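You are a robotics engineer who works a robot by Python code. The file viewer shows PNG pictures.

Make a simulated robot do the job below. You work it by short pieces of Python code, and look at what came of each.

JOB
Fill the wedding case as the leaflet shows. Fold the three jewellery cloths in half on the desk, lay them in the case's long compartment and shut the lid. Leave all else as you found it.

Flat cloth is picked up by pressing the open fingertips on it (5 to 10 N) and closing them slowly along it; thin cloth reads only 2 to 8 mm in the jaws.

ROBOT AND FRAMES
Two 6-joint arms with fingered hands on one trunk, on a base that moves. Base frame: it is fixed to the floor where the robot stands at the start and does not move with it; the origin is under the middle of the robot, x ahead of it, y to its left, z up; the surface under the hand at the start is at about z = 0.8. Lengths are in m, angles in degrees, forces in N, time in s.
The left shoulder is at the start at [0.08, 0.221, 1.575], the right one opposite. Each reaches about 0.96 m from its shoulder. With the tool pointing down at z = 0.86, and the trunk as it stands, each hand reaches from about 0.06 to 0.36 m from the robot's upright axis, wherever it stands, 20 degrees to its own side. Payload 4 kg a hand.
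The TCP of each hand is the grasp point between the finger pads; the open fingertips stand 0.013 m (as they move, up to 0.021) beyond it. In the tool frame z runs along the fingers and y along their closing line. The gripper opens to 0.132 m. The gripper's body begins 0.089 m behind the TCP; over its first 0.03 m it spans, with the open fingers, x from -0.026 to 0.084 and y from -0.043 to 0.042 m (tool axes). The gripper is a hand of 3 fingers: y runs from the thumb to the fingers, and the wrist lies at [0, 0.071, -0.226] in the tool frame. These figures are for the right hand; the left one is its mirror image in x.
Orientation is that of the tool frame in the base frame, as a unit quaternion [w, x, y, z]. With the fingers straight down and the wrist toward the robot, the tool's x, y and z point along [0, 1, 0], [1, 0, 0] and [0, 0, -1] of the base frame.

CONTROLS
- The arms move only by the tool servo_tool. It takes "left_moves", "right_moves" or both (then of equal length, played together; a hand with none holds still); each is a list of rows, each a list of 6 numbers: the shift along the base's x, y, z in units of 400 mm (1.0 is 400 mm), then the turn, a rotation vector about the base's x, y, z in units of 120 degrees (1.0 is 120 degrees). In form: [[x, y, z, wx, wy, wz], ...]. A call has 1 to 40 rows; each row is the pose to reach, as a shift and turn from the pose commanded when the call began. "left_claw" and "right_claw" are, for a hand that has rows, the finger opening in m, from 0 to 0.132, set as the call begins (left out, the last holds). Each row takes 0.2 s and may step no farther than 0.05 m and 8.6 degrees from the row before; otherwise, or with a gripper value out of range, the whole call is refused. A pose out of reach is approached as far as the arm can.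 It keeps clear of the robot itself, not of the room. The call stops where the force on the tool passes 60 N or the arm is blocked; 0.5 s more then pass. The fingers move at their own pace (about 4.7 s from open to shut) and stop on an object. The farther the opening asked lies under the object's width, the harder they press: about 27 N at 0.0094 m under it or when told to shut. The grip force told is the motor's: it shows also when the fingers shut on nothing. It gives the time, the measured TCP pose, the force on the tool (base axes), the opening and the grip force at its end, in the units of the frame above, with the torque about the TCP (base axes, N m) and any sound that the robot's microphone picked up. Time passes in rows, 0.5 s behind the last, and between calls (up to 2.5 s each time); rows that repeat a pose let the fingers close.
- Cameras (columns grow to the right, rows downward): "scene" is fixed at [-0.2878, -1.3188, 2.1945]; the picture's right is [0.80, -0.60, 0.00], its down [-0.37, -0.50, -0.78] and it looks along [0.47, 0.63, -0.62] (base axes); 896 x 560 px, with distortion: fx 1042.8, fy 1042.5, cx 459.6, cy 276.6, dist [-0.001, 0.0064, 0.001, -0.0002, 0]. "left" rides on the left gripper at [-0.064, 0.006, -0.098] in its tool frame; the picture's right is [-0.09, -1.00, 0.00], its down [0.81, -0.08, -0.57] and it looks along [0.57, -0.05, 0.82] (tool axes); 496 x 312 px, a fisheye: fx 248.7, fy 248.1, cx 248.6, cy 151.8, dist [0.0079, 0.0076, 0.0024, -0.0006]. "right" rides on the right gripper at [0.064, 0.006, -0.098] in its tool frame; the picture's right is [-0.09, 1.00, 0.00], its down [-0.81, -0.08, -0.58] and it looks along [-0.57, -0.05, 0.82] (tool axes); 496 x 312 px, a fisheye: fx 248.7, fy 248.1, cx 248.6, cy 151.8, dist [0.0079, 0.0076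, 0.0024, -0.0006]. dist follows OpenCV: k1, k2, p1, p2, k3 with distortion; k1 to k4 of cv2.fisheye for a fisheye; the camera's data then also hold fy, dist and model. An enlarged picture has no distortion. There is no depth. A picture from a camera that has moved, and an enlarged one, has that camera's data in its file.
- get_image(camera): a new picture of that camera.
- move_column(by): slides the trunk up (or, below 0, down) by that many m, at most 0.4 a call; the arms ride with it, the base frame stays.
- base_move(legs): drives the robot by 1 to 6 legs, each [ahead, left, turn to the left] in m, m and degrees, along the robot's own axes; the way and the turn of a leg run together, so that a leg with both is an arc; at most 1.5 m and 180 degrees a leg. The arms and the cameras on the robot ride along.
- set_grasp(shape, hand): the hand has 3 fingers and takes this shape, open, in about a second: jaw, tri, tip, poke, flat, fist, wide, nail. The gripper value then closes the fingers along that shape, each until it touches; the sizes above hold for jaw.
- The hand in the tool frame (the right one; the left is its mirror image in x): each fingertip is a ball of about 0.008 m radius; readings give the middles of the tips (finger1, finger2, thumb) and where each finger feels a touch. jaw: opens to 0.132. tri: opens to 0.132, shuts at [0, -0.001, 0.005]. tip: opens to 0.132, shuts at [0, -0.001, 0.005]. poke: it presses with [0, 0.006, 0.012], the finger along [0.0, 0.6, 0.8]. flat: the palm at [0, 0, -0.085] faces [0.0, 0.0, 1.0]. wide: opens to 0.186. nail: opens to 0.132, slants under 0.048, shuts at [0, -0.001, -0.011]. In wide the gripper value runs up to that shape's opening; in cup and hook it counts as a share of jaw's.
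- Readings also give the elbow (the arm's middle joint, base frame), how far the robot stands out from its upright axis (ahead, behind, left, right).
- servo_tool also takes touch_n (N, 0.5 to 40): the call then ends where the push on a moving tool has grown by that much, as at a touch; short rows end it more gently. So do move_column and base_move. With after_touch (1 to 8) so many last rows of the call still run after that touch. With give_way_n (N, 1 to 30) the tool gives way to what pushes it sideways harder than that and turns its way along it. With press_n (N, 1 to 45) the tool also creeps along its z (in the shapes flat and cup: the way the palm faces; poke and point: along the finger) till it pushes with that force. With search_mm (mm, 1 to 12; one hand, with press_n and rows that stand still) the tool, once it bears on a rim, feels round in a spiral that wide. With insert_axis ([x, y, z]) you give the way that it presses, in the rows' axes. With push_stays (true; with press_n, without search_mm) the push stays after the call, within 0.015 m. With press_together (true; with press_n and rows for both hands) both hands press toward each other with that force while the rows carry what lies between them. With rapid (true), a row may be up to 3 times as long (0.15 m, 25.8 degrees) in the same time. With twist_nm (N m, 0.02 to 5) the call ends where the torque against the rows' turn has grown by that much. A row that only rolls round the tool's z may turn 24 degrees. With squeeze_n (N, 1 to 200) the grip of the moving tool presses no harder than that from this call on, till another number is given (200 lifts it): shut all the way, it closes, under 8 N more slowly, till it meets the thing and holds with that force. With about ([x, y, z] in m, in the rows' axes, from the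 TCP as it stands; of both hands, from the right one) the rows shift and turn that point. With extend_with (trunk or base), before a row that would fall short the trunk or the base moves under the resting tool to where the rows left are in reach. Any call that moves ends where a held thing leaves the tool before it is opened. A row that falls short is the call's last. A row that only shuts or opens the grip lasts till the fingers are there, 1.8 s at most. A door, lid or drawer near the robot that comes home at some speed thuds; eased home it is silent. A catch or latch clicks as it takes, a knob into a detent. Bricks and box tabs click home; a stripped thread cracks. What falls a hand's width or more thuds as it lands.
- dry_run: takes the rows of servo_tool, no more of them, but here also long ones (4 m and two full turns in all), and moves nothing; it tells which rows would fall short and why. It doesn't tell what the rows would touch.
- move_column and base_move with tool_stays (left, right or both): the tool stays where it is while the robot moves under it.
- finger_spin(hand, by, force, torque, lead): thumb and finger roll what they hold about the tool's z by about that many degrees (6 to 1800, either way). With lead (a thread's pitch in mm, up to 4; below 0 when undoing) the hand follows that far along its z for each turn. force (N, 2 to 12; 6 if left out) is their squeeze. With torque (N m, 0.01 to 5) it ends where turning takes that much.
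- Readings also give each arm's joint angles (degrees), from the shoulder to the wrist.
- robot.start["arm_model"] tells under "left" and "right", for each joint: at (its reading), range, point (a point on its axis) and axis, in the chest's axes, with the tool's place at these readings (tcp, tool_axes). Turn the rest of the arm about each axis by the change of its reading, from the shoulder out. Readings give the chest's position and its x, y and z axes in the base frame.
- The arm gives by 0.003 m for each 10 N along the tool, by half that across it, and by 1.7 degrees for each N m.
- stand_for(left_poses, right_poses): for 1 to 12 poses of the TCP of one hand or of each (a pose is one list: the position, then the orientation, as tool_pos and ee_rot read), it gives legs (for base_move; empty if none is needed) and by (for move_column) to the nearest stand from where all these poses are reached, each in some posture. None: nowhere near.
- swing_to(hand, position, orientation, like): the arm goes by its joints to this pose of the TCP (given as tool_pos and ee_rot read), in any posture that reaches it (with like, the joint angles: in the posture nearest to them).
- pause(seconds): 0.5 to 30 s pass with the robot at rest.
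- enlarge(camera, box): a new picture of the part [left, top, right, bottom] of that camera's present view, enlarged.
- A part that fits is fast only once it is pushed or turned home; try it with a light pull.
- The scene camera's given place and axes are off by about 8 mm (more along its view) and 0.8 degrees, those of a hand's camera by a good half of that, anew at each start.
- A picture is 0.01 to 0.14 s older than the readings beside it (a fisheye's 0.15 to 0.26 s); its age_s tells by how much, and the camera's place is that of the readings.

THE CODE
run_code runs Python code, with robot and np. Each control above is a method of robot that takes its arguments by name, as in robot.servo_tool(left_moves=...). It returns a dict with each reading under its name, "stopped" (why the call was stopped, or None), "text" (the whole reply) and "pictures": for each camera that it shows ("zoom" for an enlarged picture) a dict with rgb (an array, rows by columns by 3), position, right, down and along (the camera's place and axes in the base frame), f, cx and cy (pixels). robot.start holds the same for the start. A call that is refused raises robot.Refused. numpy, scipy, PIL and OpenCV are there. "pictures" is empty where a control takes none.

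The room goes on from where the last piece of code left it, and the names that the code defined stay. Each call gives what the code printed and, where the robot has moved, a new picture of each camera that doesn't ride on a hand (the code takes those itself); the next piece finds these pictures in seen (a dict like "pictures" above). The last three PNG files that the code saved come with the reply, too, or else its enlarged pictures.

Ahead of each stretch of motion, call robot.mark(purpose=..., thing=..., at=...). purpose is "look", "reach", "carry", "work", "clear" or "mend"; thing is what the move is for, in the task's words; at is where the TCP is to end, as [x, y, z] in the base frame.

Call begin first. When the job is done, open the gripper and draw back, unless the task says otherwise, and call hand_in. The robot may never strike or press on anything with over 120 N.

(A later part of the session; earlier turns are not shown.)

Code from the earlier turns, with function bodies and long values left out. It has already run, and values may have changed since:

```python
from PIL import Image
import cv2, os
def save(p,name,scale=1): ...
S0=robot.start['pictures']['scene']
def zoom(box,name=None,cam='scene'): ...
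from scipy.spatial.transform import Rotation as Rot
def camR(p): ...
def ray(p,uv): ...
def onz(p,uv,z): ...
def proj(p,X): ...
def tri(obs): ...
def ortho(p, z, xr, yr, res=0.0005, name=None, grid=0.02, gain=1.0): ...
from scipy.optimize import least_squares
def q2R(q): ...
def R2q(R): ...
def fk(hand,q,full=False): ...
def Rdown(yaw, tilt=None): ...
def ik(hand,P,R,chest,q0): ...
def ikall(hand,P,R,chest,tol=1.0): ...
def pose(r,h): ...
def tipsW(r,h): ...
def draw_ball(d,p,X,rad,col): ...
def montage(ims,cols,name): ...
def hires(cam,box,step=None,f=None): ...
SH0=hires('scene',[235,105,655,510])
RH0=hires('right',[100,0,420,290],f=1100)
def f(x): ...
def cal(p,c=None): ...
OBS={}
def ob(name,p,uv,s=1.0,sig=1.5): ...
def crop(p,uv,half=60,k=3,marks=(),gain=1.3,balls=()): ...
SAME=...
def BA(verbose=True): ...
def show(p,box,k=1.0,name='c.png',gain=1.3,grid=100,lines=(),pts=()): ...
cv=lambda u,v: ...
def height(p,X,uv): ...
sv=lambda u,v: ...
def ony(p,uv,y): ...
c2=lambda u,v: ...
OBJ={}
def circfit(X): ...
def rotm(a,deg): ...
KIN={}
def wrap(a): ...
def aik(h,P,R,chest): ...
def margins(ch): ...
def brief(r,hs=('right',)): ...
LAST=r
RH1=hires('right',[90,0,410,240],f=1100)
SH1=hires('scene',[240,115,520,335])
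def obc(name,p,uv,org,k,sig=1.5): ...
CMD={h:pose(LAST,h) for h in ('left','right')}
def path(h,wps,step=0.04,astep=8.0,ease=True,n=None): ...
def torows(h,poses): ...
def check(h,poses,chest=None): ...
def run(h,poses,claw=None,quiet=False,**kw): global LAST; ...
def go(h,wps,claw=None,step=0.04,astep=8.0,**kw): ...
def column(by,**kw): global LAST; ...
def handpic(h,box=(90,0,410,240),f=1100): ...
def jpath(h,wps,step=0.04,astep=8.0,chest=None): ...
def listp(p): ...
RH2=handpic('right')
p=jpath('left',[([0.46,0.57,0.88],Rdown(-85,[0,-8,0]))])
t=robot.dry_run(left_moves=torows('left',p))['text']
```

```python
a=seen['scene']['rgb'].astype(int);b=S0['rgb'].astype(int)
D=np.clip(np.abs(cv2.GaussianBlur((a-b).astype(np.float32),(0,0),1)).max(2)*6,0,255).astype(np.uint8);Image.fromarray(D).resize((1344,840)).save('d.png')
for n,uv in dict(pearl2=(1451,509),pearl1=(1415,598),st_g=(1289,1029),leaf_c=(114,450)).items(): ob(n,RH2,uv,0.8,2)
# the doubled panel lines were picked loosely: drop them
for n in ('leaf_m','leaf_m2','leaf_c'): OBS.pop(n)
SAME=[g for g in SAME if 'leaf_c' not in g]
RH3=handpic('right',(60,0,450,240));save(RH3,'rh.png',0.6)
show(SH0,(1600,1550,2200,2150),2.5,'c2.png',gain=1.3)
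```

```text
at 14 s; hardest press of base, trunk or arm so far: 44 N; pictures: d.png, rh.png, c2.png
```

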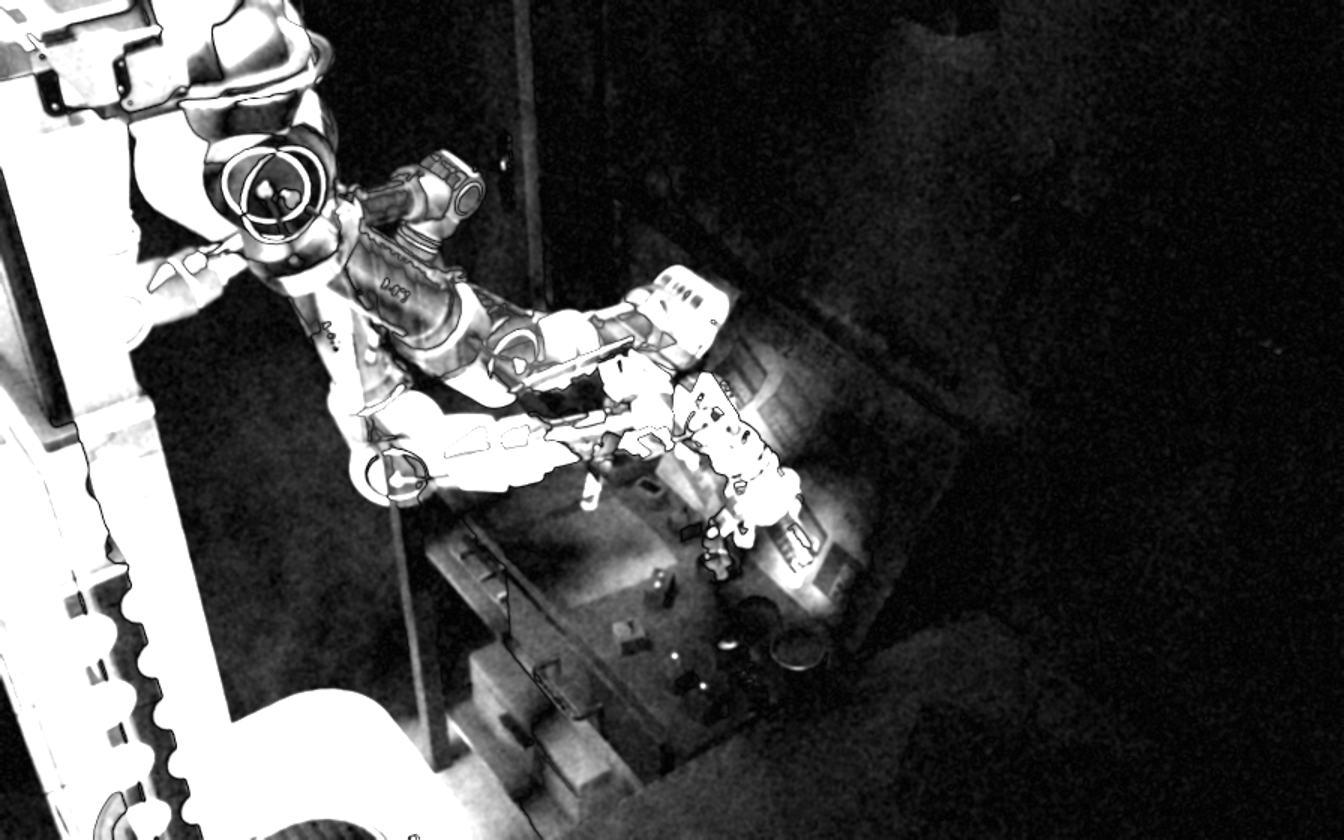

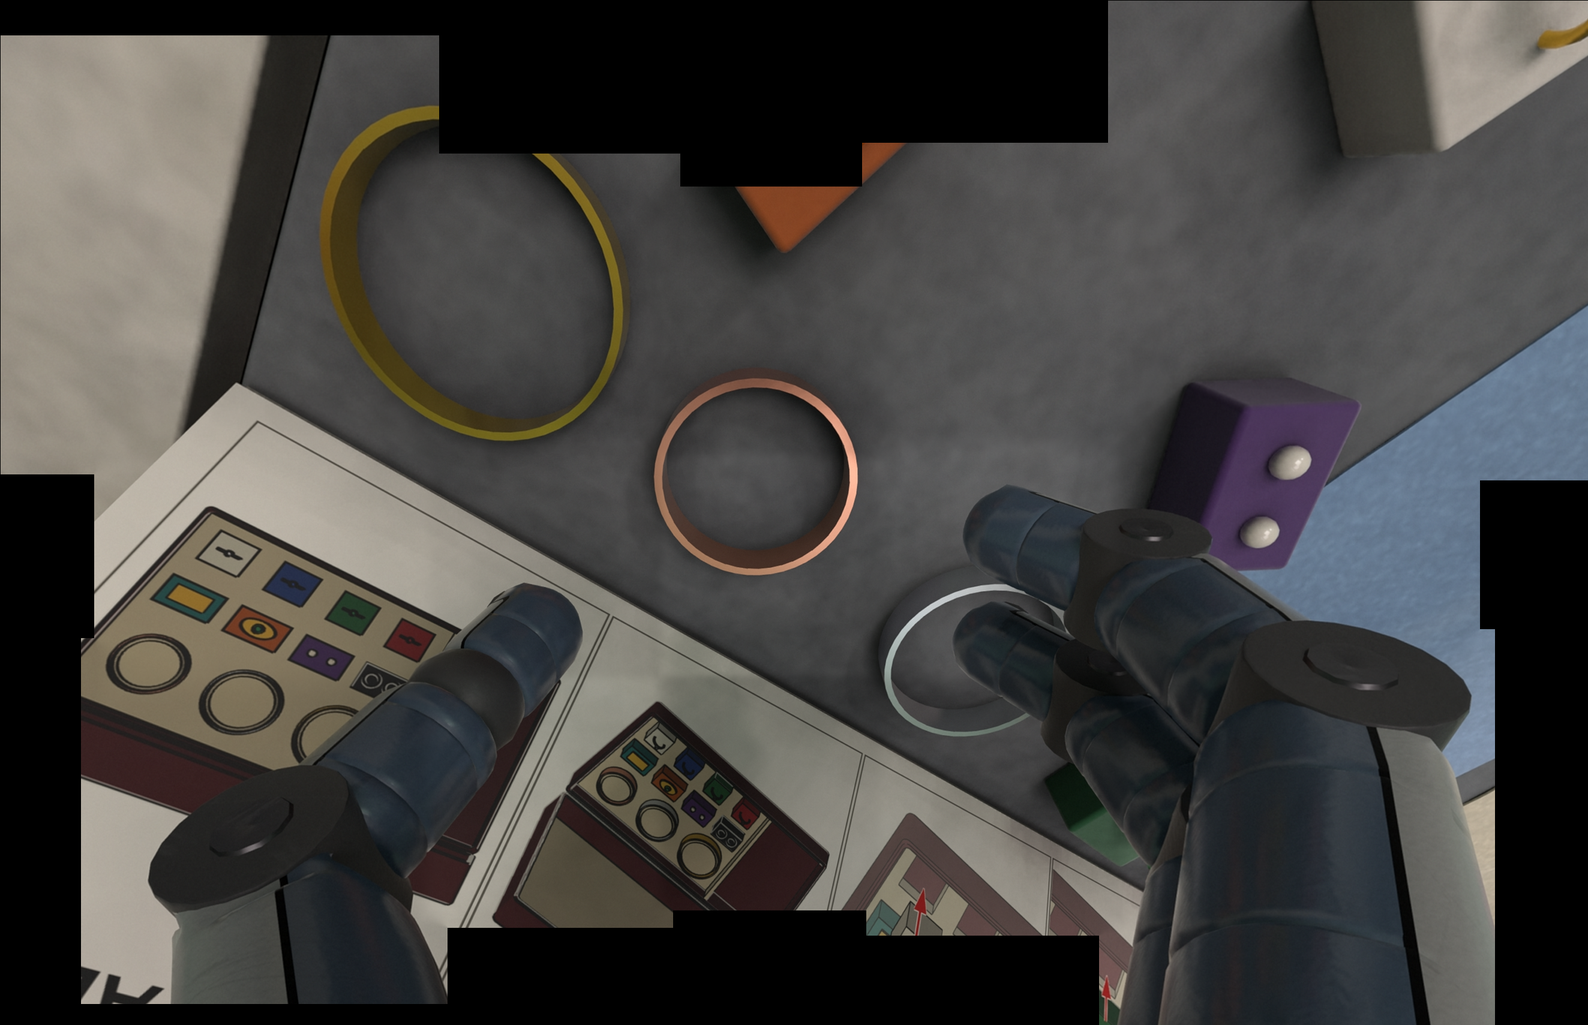

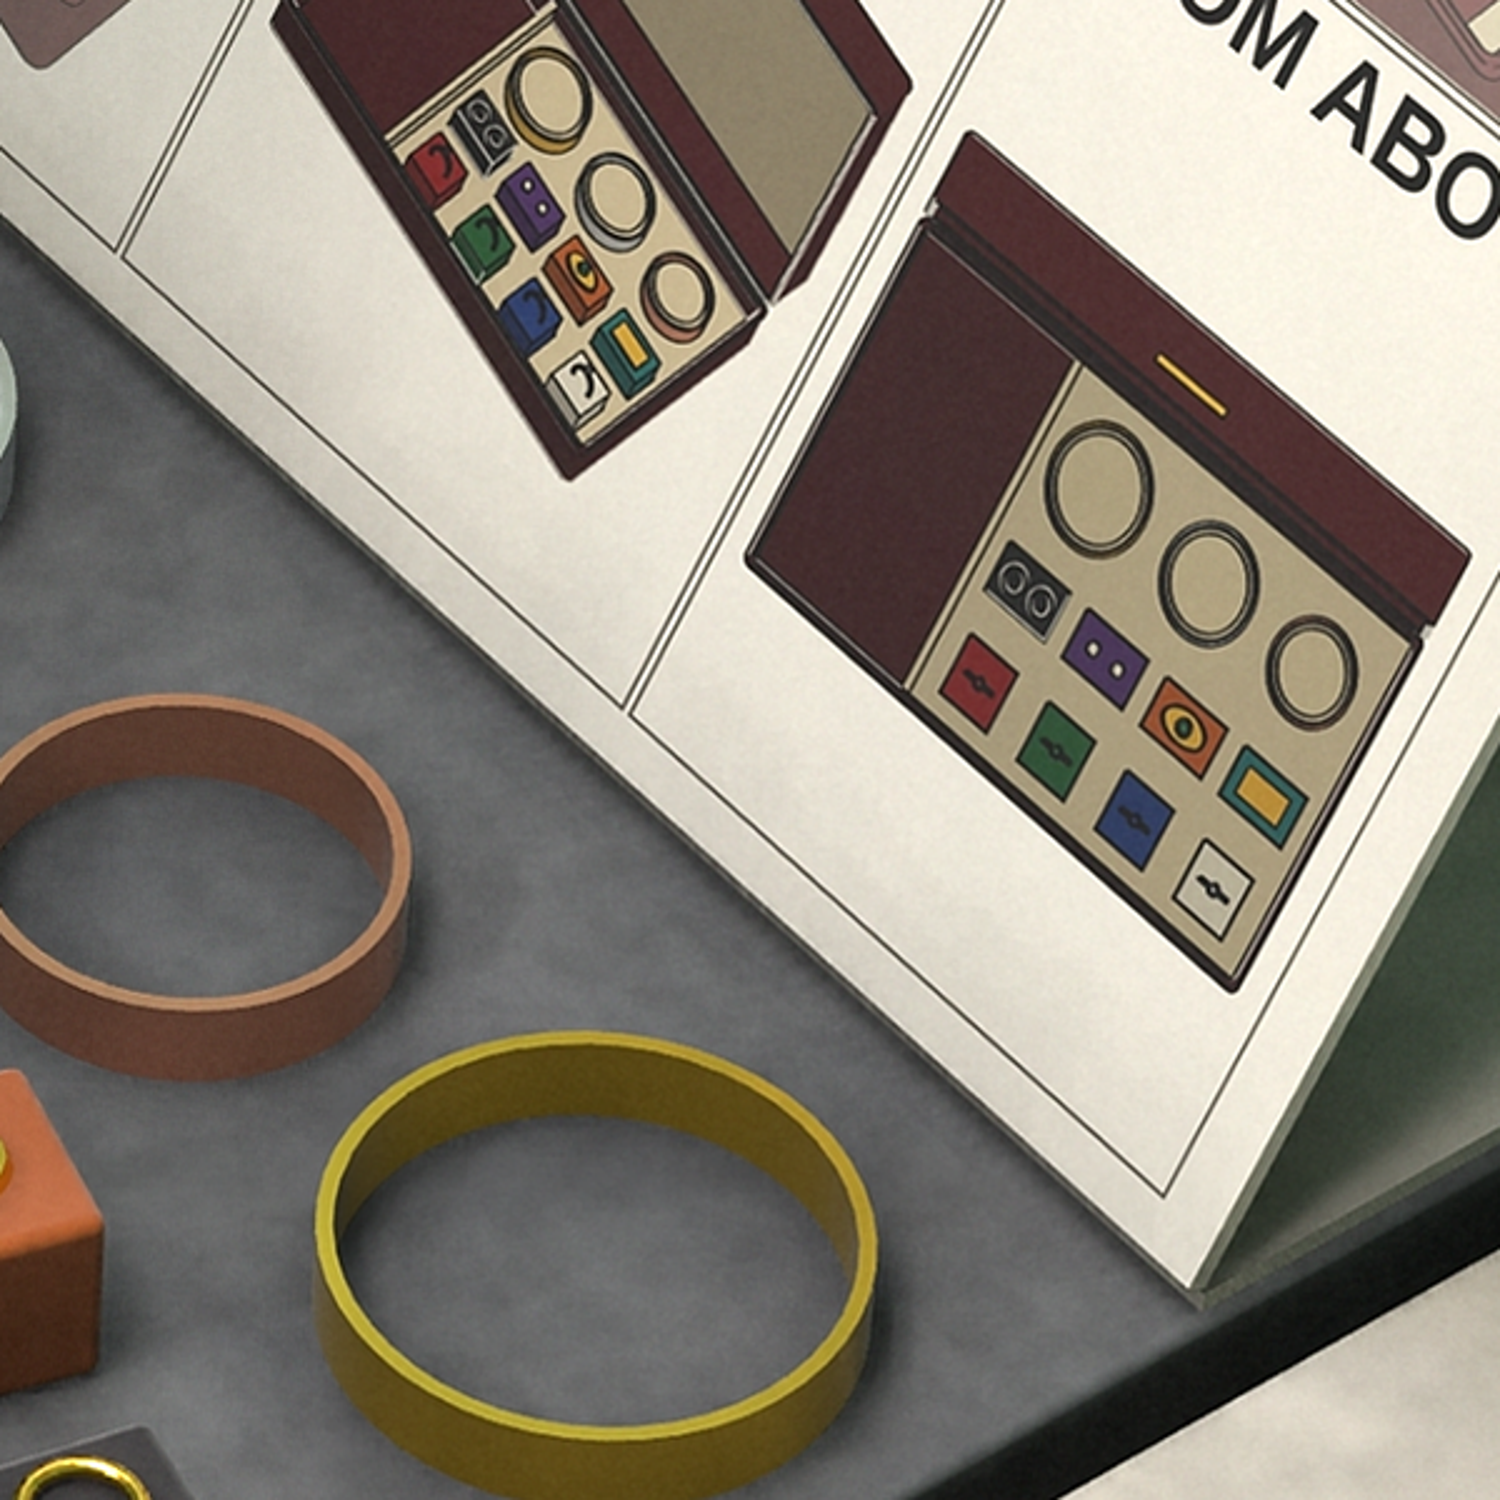

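```python
for n,uv in dict(lf=(1165,1197),lw=(1213,889),lb=(1134,819),lg=(1056,750),lr=(979,683),lo=(1184,727),lA=(633,717),lC=(125,260)).items(): obc(n,SH0,uv,(1600,1550),2.5,1.0)
for n,uv in dict(lf=(257,421),lw=(229,553),lb=(293,583),lg=(353,612),lr=(411,640),lo=(257,629),lA=(609,614),lC=(863,753),pearl2=(1289,462),pearl1=(1259,532)).items(): ob(n,RH3,uv,0.6,2)
for n,uv in dict(lf=(114,450),lb=(160,662),lg=(237,699),lr=(311,734),lo=(115,719),lA=(574,702),lC=(905,882)).items(): ob(n,RH2,uv,0.8,2)
for n,uv in dict(lf=(903,990),lw=(965,1026),lb=(971,1009),lg=(977,989),lr=(984,968),lo=(996,1035)).items(): ob(n,RH0,uv,0.7,2.5)
SAME+= [['lw','lb','lg','lr'],['lf','lA','lC']]
PT=BA()
```

```text
scene [-0.8 -0.   8.8] [ 0.47  0.16 -0.17] sd [2.5 3.4 3. ] [0.1  0.07 0.07]
right [-2.9  1.8 -0.1] [0.17 0.31 0.3 ] sd [0.6 0.5 0.5] [0.1  0.12 0.07]
left [5.3 0.6 4.2] [-0.14  0.11  0.49] sd [1.  0.8 0.8] [0.28 0.29 0.3 ]
bl_fr [ 0.4375 -0.1173  0.8018] [[-1.3, 0.1], [0.9, 0.2]]
bl_br [ 0.593  -0.1267  0.8016] [[0.8, -3.6], [-1.5, -0.0], [0.2, 1.0]]
pearl1 [ 0.5454 -0.1565  0.8279] [[0.4, 2.7], [0.3, 0.4], [8.0, -1.4], [-3.9, 2.8]]
pearl2 [ 0.5312 -0.1674  0.8279] [[0.5, 2.1], [-0.6, 0.4], [8.6, -2.3], [-5.5, 4.3]]
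st_g [ 0.6356 -0.085   0.8413] [[0.3, 1.5], [0.9, 1.0], [2.8, -0.7], [4.7, -1.4]]
st_w [ 0.4608 -0.2085  0.8412] [[1.2, -0.2], [-0.9, -0.3]]
st_r [ 0.4687 -0.2879  0.8412] [[0.2, -0.5], [-0.4, 0.4]]
st_b [ 0.4673 -0.3441  0.8412] [[0.2, 0.0], [-0.1, -0.1]]
st_o [ 0.5411 -0.2978  0.8295] [[0.1, -0.1], [-0.2, -0.1]]
hoop1 [ 0.5266 -0.3522  0.8266] [[-1.0, 0.5], [1.2, 0.4]]
hoop2 [ 0.5219 -0.3714  0.8266] [[-0.2, 0.1], [0.3, 0.2]]
teal_fr [ 0.6303 -0.0245  0.8282] [[7.8, -3.9], [0.4, 0.7], [-3.6, -1.2]]
teal_br [ 0.645  -0.0203  0.8283] [[0.1, -0.2], [-0.0, 0.4], [-0.1, -0.6]]
pk_fl [0.4481 0.398  0.8018] [[0.1, 0.4], [-0.0, 0.2]]
dk_fl [0.4265 0.4123 0.7983] [[1.3, 0.4], [0.6, 0.7]]
g_br [0.6632 0.1724 0.8169] [[0.5, 0.5], [-0.3, -0.5]]
b_bl [0.6629 0.1501 0.8168] [[0.6, -0.0], [-0.7, -0.3]]
b_br [0.6626 0.1146 0.8169] [[0.6, -0.0], [-0.7, -0.4]]
w_bl [0.6622 0.0924 0.8168] [[0.2, -0.2], [-0.4, 0.0]]
p_br [0.7141 0.1667 0.8169] [[-0.9, 0.3], [1.0, 0.3]]
p_fr [0.6852 0.1669 0.8168] [[-1.0, 0.2], [1.0, 0.4]]
o_bl [0.7137 0.1545 0.8169] [[0.8, 0.1], [-0.8, -0.5]]
o_br [0.7133 0.1089 0.8167] [[-0.7, -0.2], [0.7, 0.7]]
o_fr [0.6843 0.1093 0.8166] [[-1.0, -0.6], [0.8, 1.1]]
o_fl [0.6848 0.1547 0.8169] [[-0.3, 0.1], [0.4, 0.1]]
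t_bl [0.713  0.0969 0.8169] [[0.2, 0.1], [-0.2, -0.3]]
t_fl [0.6842 0.0972 0.8169] [[0.3, 0.1], [-0.3, -0.3]]
bg_br [0.5948 0.0517 0.802 ] [[0.7, 0.5], [-0.7, -1.1]]
lf [ 0.67   -0.3782  0.8104] [[0.3, -0.0], [-0.8, 2.1], [1.6, -3.4], [0.6, -0.7]]
lw [ 0.687  -0.3642  0.8399] [[-0.4, 0.5], [-0.3, 1.1], [0.0, 1.3]]
lb [ 0.6873 -0.35    0.84  ] [[0.0, 0.3], [-1.4, 3.0], [1.7, -2.6], [0.0, -0.3]]
lg [ 0.6875 -0.3359  0.84  ] [[0.2, 0.4], [-1.8, 2.6], [2.8, -2.0], [-0.0, 0.9]]
lr [ 0.6878 -0.3215  0.8399] [[0.0, -0.1], [-3.3, 1.5], [3.6, -1.1], [-0.9, 1.3]]
lo [ 0.6938 -0.3502  0.8517] [[-0.4, -0.1], [-0.8, 0.8], [-0.2, -1.0], [1.0, -3.0]]
lA [ 0.6714 -0.2787  0.8102] [[-0.4, -0.6], [-2.6, 2.0], [1.0, -3.1]]
lC [ 0.6724 -0.1782  0.8103] [[-0.4, -0.4], [-5.8, 0.4], [2.3, -1.1]]
fix scene [-0.4 -1.8]
fix scene [ 1.6 -4. ]
fix scene [-2.8 -1.2]
fix right [-10.3 -19.5]
fix right [-14.8  -4.8]
fix right [-3.1 -1.4]
fix left [  1.2 -10.9]
fix left [ 1.8 -0.8]
fix left [-1.8  8.4]
fix scene [-2.8 -0.5]
fix scene [-0.5 -0.2]
fix scene [-0.5 -2.2]
at 14 s; hardest press of base, trunk or arm so far: 44 N; pictures: none, as the robot has not moved
```

```python
for n in OBS: OBS[n]=[o for o in OBS[n] if o[0] is not RH2]
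PT=BA(False)
from scipy.ndimage import map_coordinates
def prep(p,s=1.2):
    if '_g' not in p: p['_g']=cv2.GaussianBlur(np.log(p['rgb'].astype(np.float32)+12),(0,0),s)
    return p['_g']
def efit(pics,model,x0,ws=(8,5,3),free=None,minq=0.0):
    """model(x)-> list of polylines (Nx3), or f(x,k) per picture. fit to nearest strong edges"""
    x=np.array(x0,float);free=list(range(len(x))) if free is None else free
    pcs=[cal(p) for p in pics]
    def P2(x,k):
        Ls=model(x,k);U=[proj(pcs[k],L) for L in Ls];N=[np.gradient(u,axis=0) for u in U]
        U=np.vstack(U);N=np.vstack(N);N=np.c_[N[:,1],-N[:,0]];return U,N/np.linalg.norm(N,axis=1,keepdims=True)
    for w in ws:
        tg=[]
        for k,p in enumerate(pics):
            g=prep(p);U,N=P2(x,k);t=np.arange(-w,w+.01,0.25);Q=U[:,None]+N[:,None]*t[None,:,None]
            v=np.stack([map_coordinates(g[...,c],[Q[...,1],Q[...,0]],order=1,mode='nearest') for c in range(3)],-1)
            gr=np.linalg.norm(np.gradient(v,axis=1),axis=2);i=gr.argmax(1);q=gr.max(1)
            ok=(i>0)&(i<len(t)-1)&(q>minq)&(U[:,0]>0)&(U[:,1]>0)&(U[:,0]<g.shape[1])&(U[:,1]<g.shape[0])
            tg.append((U+N*t[i][:,None],N,ok))
        def f(y):
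            xx=x.copy();xx[free]=y;return np.concatenate([((P2(xx,k)[0]-T)*N).sum(1)[ok] for k,(T,N,ok) in enumerate(tg)])
        s=least_squares(f,x[free],loss='cauchy',f_scale=0.8,x_scale=1e-3,diff_step=None);x[free]=s.x
    return x,float(np.median(np.abs(s.fun))),len(s.fun)
def circ(c,r,z,a0=0,a1=360,n=72):
    t=np.radians(np.linspace(a0,a1,n));return np.c_[c[0]+r*np.cos(t),c[1]+r*np.sin(t),np.full(n,z)]
def around(p,Xs,pad=60,k=None,name=None,lines=(),pts=(),gain=1.3,size=800):
    u=proj(cal(p),np.vstack(Xs));l,t=u.min(0)-pad;r_,b=u.max(0)+pad
    return show(p,(l,t,r_,b),k or size/max(r_-l,b-t),name,gain=gain,lines=lines,pts=pts)
ims=[]
for n,pics in (('copper',[RH3,SH0,RH0]),('silver',[SH0,RH0]),('gold',[RH3,SH0,RH0])):
    m=lambda x,k:[circ(x,x[3],x[2]),circ(x,x[3]-x[4],x[2])]
    x,e,nn=efit(pics,m,[*OBJ[n]['c'],0.813,OBJ[n]['r'],0.0022],ws=(4,4,3,3,2));print(n,np.round(x,4),e,nn)
    OBJ[n].update(c=x[:2],r=x[3],zt=x[2])
    ims+=[around(p,m(x,0),lines=m(x,0),size=500) for p in pics[:2]]
montage(ims,2,'m.png')
```

```text
scene [-0.7 -0.7  9.6] [ 0.45  0.15 -0.14] sd [2.5 3.4 3. ] [0.1  0.07 0.07]
right [-3.1  1.4 -0. ] [0.03 0.26 0.35] sd [0.6 0.5 0.4] [0.1  0.14 0.08]
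left [5.3 0.6 4.1] [-0.16  0.13  0.52] sd [1.  0.8 0.8] [0.28 0.29 0.3 ]
copper [ 0.6121 -0.2656  0.8118  0.027   0.0021] 0.5524497790908908 431
silver [ 0.6209 -0.1725  0.8122  0.0299  0.0022] 0.2429311665769469 288
gold [ 0.6103 -0.3438  0.8129  0.0329  0.002 ] 0.32365429035672627 273
at 14 s; hardest press of base, trunk or arm so far: 44 N; pictures: m.png
```

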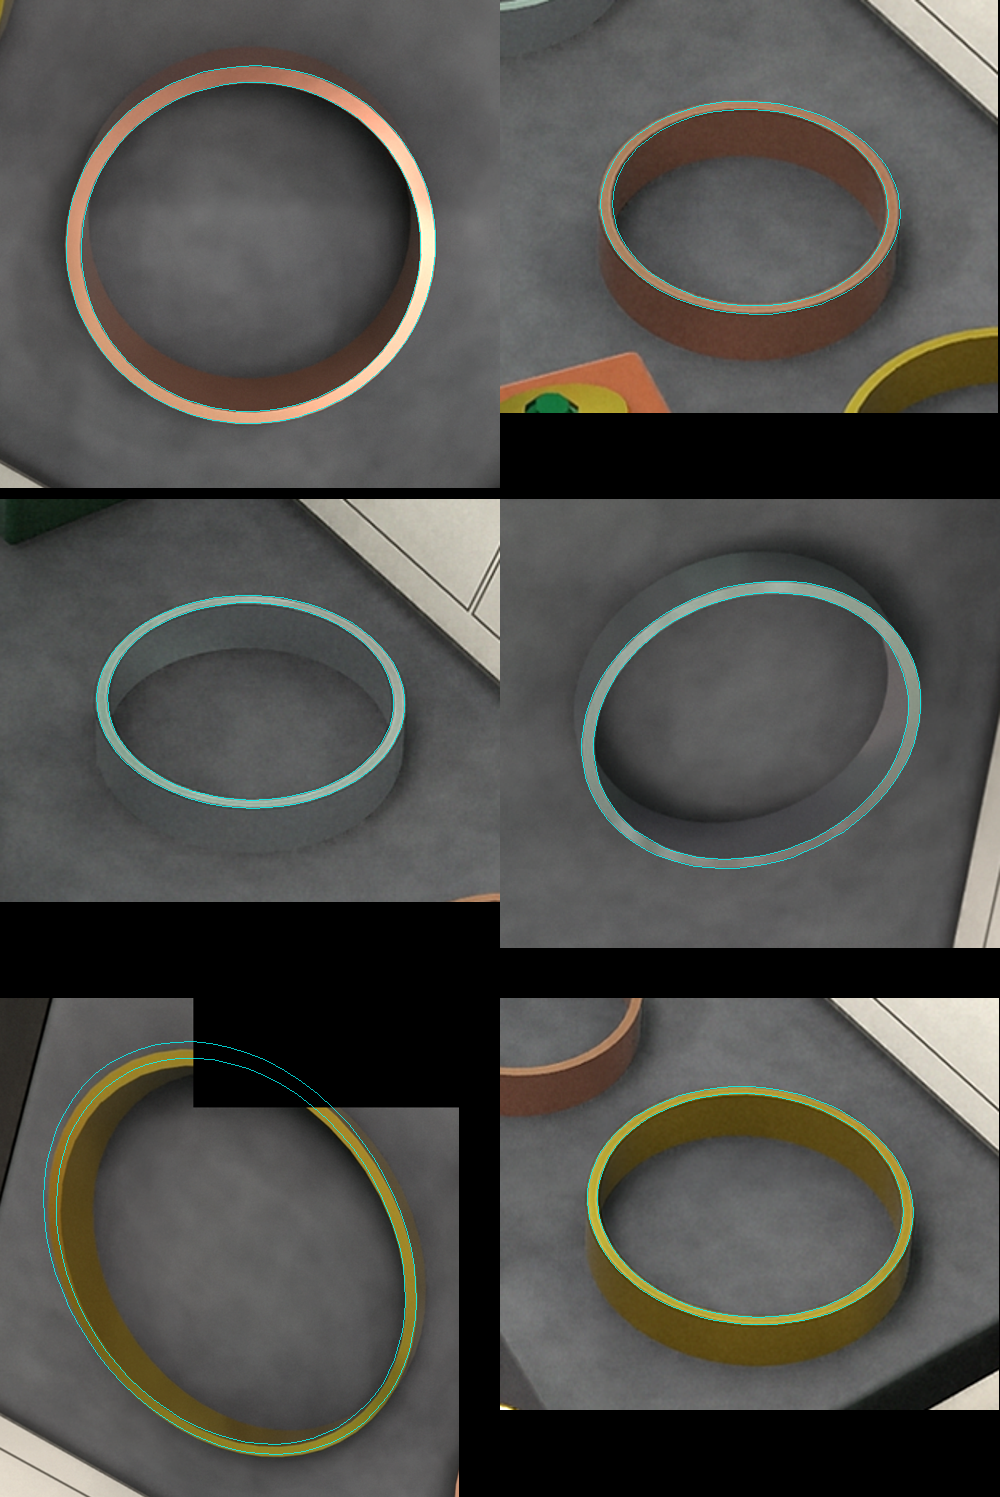

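```python
def seg(a,b,n=10,m=0.12):
    t=np.linspace(m,1-m,n)[:,None];return np.array(a)*(1-t)+np.array(b)*t
def rect(c,hx,hy,z,yaw=0,n=10,m=0.12):
    R=rotm([0,0,1],yaw);C=np.array([[hx,hy,0],[hx,-hy,0],[-hx,-hy,0],[-hx,hy,0]])@R.T+[c[0],c[1],z]
    return [seg(C[i],C[(i+1)%4],n,m) for i in range(4)]
ROWM=['black','purple','orange','teal'];ROWF=['red','green','blue','white']
def casept(x,u,v): return (np.array([x[0],x[1],0])+rotm([0,0,1],x[3]*1000)@np.array([u,v,0]))[:2]
def casem(x,k):
    # x: cx,cy (mid of middle row), z, yaw/1000, pitch, dx front row, hxm,hym,hxf,hyf
    L=[]
    for i in range(4):
        if k==0 and i==0: continue
        v=(1.5-i)*x[4]
        a=rect(casept(x,0,v),x[6],x[7],x[2],x[3]*1000);b=rect(casept(x,-x[5],v),x[8],x[9],x[2],x[3]*1000)
        if k==1:
            b=[b[0],b[1],b[3]]
            if i==3: a=[a[0],a[2],a[3]];b=[b[0],b[2]]
            if i==0: a=[a[0],a[1]]
        if k==0 and i==1: a=a[:3];b=b[:3]
        L+=a+b
    return L
x,e,nn=efit([RH1,SH1],casem,[0.6995,0.1605,0.8168,-0.0007,0.0577,0.054,0.0145,0.0228,0.0177,0.0177],ws=(4,3,2,2));print(np.round(x,5),e,nn);CASE=x.copy()
PKT={}
for i in range(4): PKT[ROWM[i]]=casept(x,0,(1.5-i)*x[4]);PKT[ROWF[i]]=casept(x,-x[5],(1.5-i)*x[4])
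Ls=casem(x,2)
for n,v,r0 in (('gold',(1.5+(501-528)/169)*x[4],0.026),('silver',(1.5+(501-763)/169)*x[4],0.023),('copper',(1.5+(501-981)/169)*x[4],0.020)):
    c0=casept(x,196/169*x[4],v);print(n,'from leaflet',c0);PKT[n]=c0
    Ls+=[circ(c0,r0,0.828),circ(c0,r0+0.004,0.8168)]
around(RH1,[[.62,.04,.82],[.62,.21,.82],[.82,.04,.82],[.82,.2,.82]],lines=Ls,name='c.png',size=1400);around(SH1,Ls,lines=Ls,name='c2.png',size=1400);print(PKT)
```

```text
[ 6.9887e-01  1.6088e-01  8.1728e-01 -7.7000e-04  5.7570e-02  5.3630e-02
  1.4610e-02  2.2530e-02  1.7580e-02  1.7580e-02] 0.24762224634439917 449
gold from leaflet [0.7666629  0.23712723]
silver from leaflet [0.76558726 0.15708464]
copper from leaflet [0.76458943 0.08283237]
{'black': array([0.70002756, 0.24722075]), 'red': array([0.64640209, 0.24794139]), 'purple': array([0.69925402, 0.1896582 ]), 'green': array([0.64562854, 0.19037884]), 'orange': array([0.69848047, 0.13209566]), 'blue': array([0.644855 , 0.1328163]), 'teal': array([0.69770692, 0.07453312]), 'white': array([0.64408145, 0.07525376]), 'gold': array([0.7666629 , 0.23712723]), 'silver': array([0.76558726, 0.15708464]), 'copper': array([0.76458943, 0.08283237])}
at 14 s; hardest press of base, trunk or arm so far: 44 N; pictures: c.png, c2.png
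```

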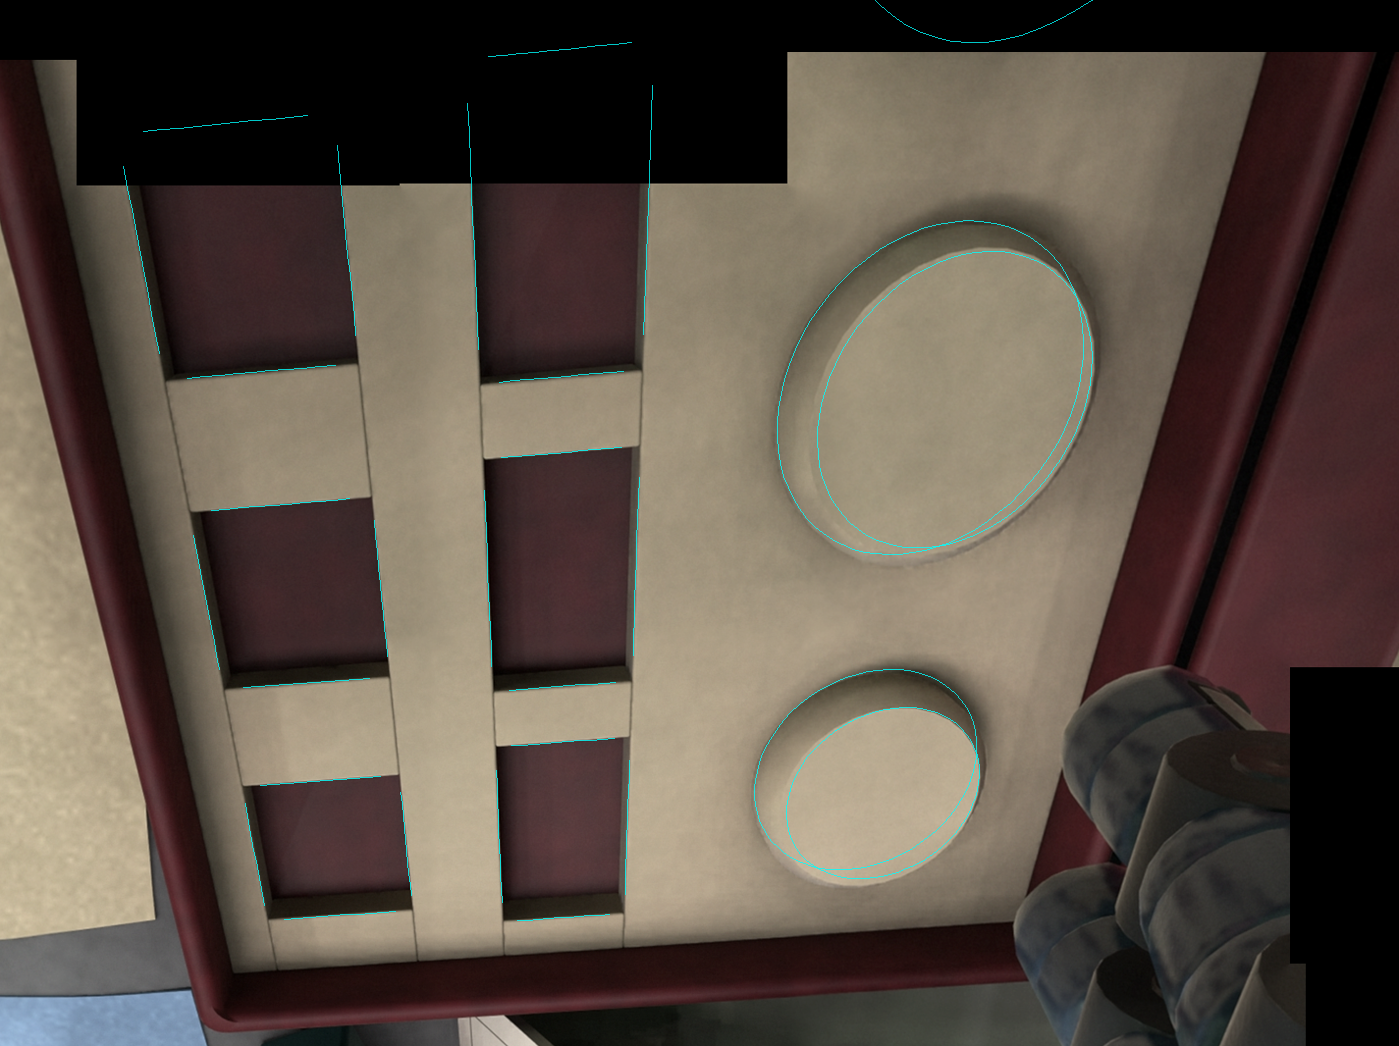

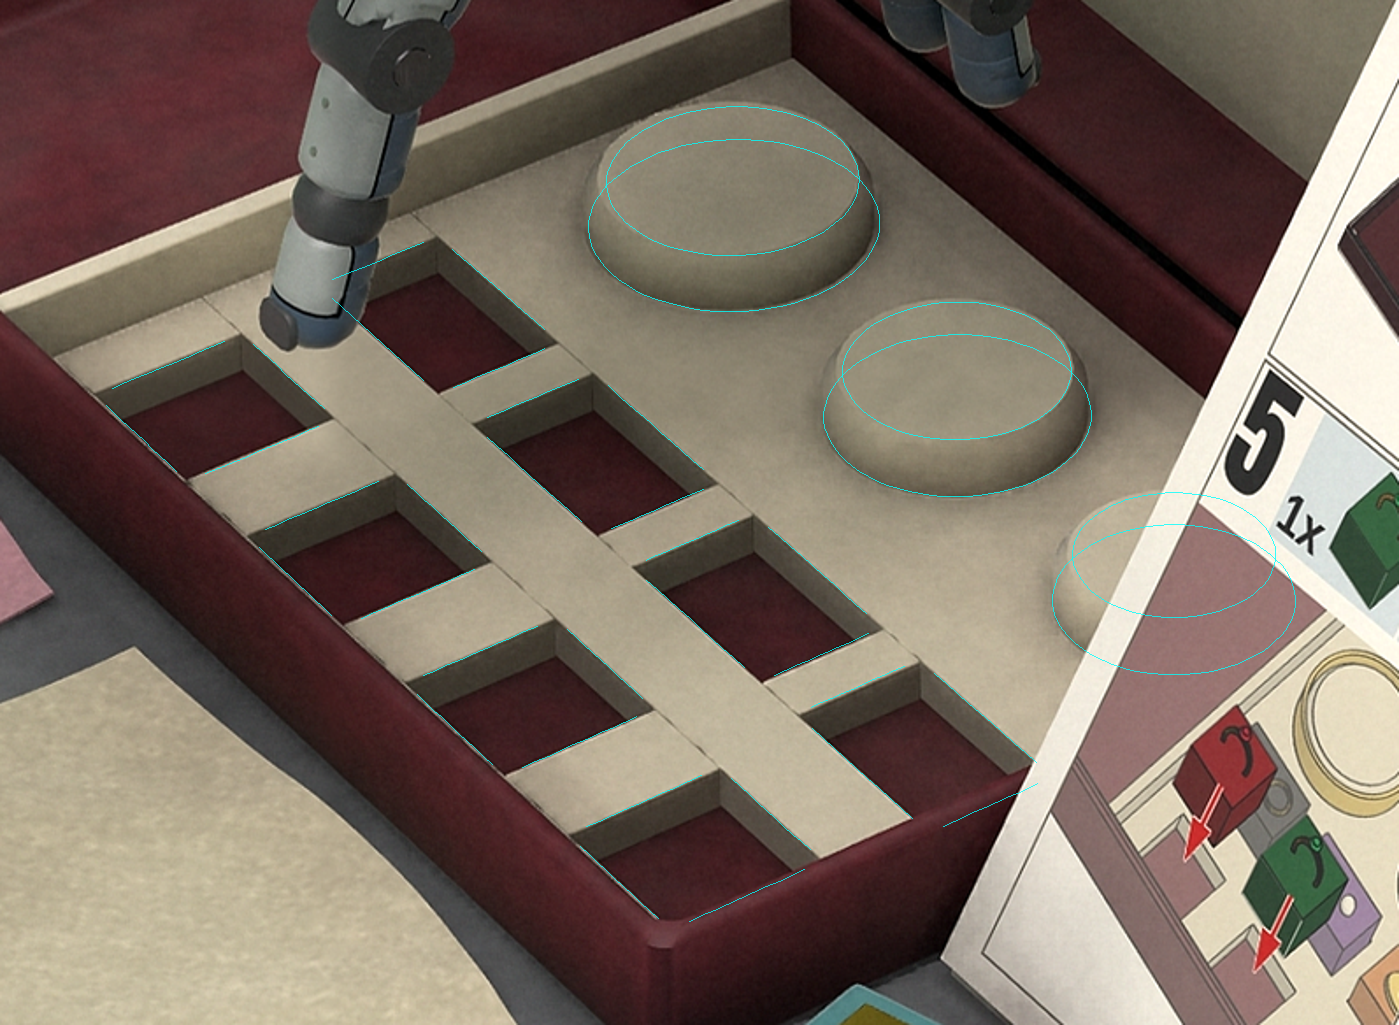

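```python
def run(h,poses,claw=None,quiet=False,**kw):
    global LAST
    a={h+'_moves':torows(h,poses)}
    if claw is not None: a[h+'_claw']=float(claw)
    r=robot.servo_tool(**a,**kw);LAST=r
    for k in CMD: CMD[k]=pose(r,k)
    if not quiet: brief(r,(h,))
    return r
def grip(h,claw,n=1,**kw): return run(h,[CMD[h]]*n,claw,**kw)
c=OBJ['copper']['c']
robot.mark(purpose='reach',thing='copper bangle',at=[c[0],c[1],0.814])
r=go('right',[([c[0],c[1],0.84],Rdown(130)),([c[0],c[1],0.8142],Rdown(130))],step=0.02)
RG=handpic('right',(130,70,370,230));save(RG,'rh.png')
```

```text
rows 4 min margin 15.7 at 0 [  30.    7.    0.   90.  -15.  -60. -156.] end [  29.    8.    0.   80.  -17.  -51. -153.] max dq 4.0
t 14.8 stopped None chest [0.1169, 0.2214, 1.4565] base [0.1138, 0.2208, -0.0]
right [ 0.6122 -0.2654  0.8146] yaw 130.0 z [ 0.002  0.001 -1.   ] F [0.2, 0.3, 0.3] T [-0.04, 0.05, 0.0] open 0.0697 grip 0.0
  tips [[0.0123, 0.0423, 0.0049], [-0.0126, 0.0427, 0.0051], [0.0, -0.0436, 0.0044]] q [29.9, 7.4, 0.0, 80.8, -16.4, -51.1, -153.8]
right joints allow a turn about the tool's z of: [330.0, -10.0] | hardest press of base, trunk or arm so far: 44 N
at 15 s; hardest press of base, trunk or arm so far: 44 N; pictures: scene, rh.png
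```

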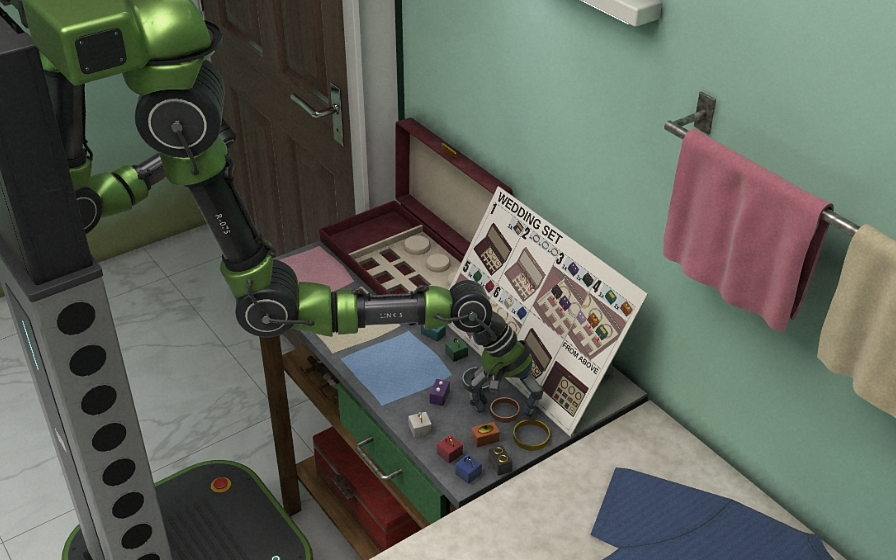

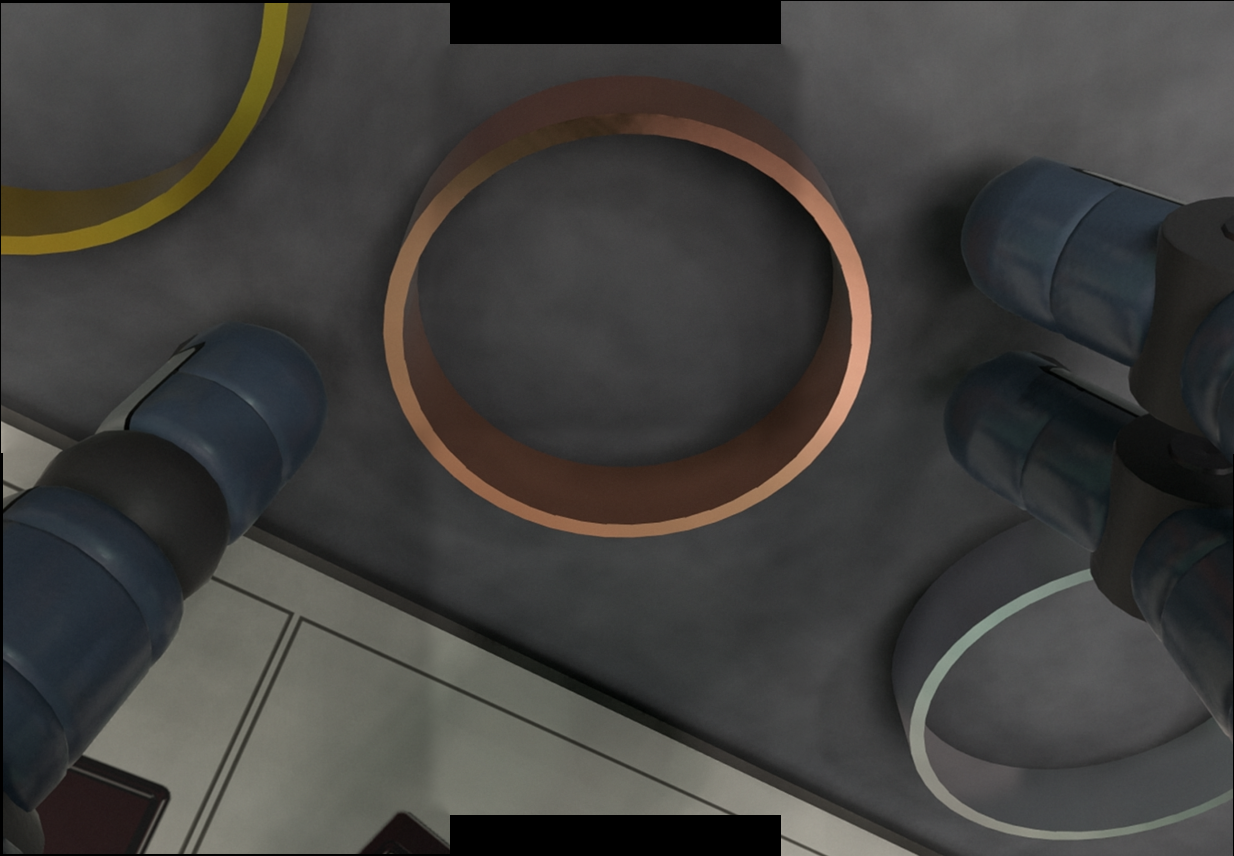

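```python
r=grip('right',0.0,n=1,squeeze_n=8)
RG=handpic('right',(130,70,370,230))
def ringfit(p,n,c0,z0,ws=(12,8,5,3,2),free=(0,1,2,3,4),name=None):
    rr=OBJ[n]['r']
    def m(x,k):
        Rr=Rot.from_rotvec([x[3]*10,x[4]*10,0]).as_matrix()
        return [circ([0,0],q,0)@Rr.T+x[:3] for q in (rr,rr-0.002)]
    x,e,nn=efit([p],m,[c0[0],c0[1],z0,0,0],ws=ws,free=list(free));P,R=p['tool']
    print(n,'top centre',np.round(x[:3],4),'tilt',np.round(np.degrees(x[3:]*10),1),'err',round(e,2),nn,'in tool',np.round((x[:3]-P)@R*1000,1))
    if name: around(p,m(x,0),pad=200,lines=m(x,0),name=name,size=1000)
    return x
x=ringfit(RG,'copper',c,0.812,name='c.png')
```

```text
t 16.4 stopped None chest [0.1169, 0.2214, 1.4565] base [0.1138, 0.2208, -0.0]
right [ 0.6123 -0.2654  0.8146] yaw 130.0 z [ 0.002  0.001 -1.   ] F [0.1, 0.0, 0.3] T [0.02, 0.03, 0.0] open 0.049 grip 8.4
  tips [[0.012, 0.033, 0.0051], [-0.0115, 0.0318, 0.005], [0.0003, -0.0337, 0.0043]] q [29.9, 7.4, 0.0, 80.8, -16.4, -51.1, -153.8]
right joints allow a turn about the tool's z of: [330.0, -10.0] | hardest press of base, trunk or arm so far: 44 N
copper top centre [ 0.6121 -0.266   0.8124] tilt [4.4 4.4] err 0.59 94 in tool [ 0.6 -0.4  2.2]
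at 16 s; hardest press of base, trunk or arm so far: 44 N; pictures: scene, c.png
```

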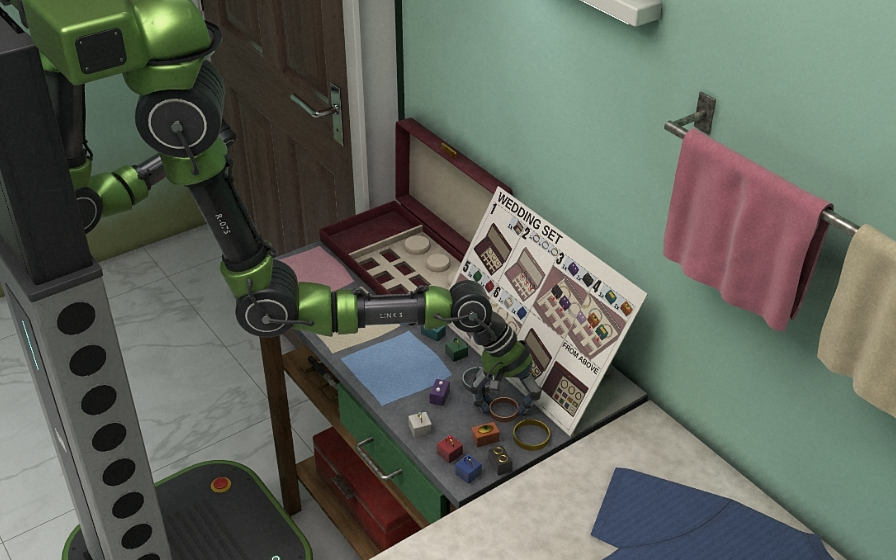

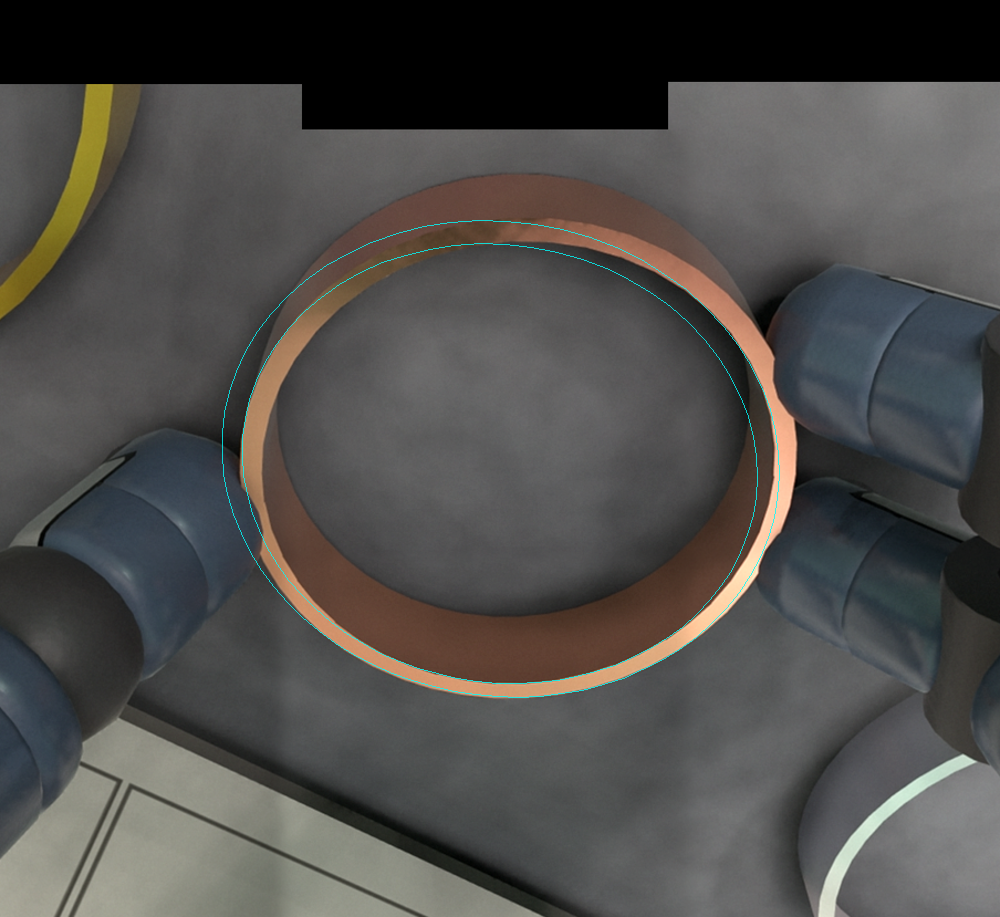

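```python
import itertools
def escore(p,Ls,pc=None):
    if '_gx' not in p:
        g=cv2.GaussianBlur(np.log(p['rgb'].astype(np.float32)+12),(0,0),2.0);p['_gx']=np.gradient(g,axis=1);p['_gy']=np.gradient(g,axis=0)
    pc=pc or cal(p);U=[proj(pc,L) for L in Ls];N=np.vstack([np.gradient(u,axis=0) for u in U]);U=np.vstack(U);N=np.c_[N[:,1],-N[:,0]];N/=np.linalg.norm(N,axis=1,keepdims=True)
    i=np.clip(np.round(U[:,1]).astype(int),0,p['_gx'].shape[0]-1);j=np.clip(np.round(U[:,0]).astype(int),0,p['_gx'].shape[1]-1)
    v=np.linalg.norm(p['_gx'][i,j]*N[:,:1]+p['_gy'][i,j]*N[:,1:],axis=1);return np.sqrt(v).mean()
def coarse(pics,model,x0,grids):
    pcs=[cal(p) for p in pics];best=(-1,None);ks=list(grids)
    for d in itertools.product(*[grids[k] for k in ks]):
        x=np.array(x0,float);x[ks]+=d;s=sum(escore(p,model(x,k),pcs[k]) for k,p in enumerate(pics))
        if s>best[0]: best=(s,x)
    return best[1]
G=lambda a,s: np.arange(-a,a+s/2,s)
def ringfit(p,n,c0,z0,free=(0,1,2,3,4),name=None,extra=()):
    rr=OBJ[n]['r']
    def m(x,k):
        Rr=Rot.from_rotvec([x[3]*10,x[4]*10,0]).as_matrix()
        return [circ([0,0],q,0)@Rr.T+x[:3] for q in (rr,rr-0.0021)]
    x=coarse([p],m,[c0[0],c0[1],z0,0,0],{0:G(.004,.0004),1:G(.004,.0004),2:G(.002,.001)})
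    x,e,nn=efit([p],m,x,ws=(6,4,3,2),free=list(free));P,R=p['tool']
    print(n,'top centre',np.round(x[:3],4),'tilt',np.round(np.degrees(x[3:]*10),1),'err',round(e,2),nn,'in tool',np.round((x[:3]-P)@R*1000,1))
    if name: around(p,m(x,0)+list(extra),pad=200,lines=m(x,0)+list(extra),name=name,size=1000)
    return x
x=ringfit(RG,'copper',c,0.812,name='c.png')
```

```text
copper top centre [ 0.6109 -0.2641  0.8119] tilt [-0.4 -0.5] err 0.24 137 in tool [0.3 1.9 2.7]
at 16 s; hardest press of base, trunk or arm so far: 44 N; pictures: c.png
```

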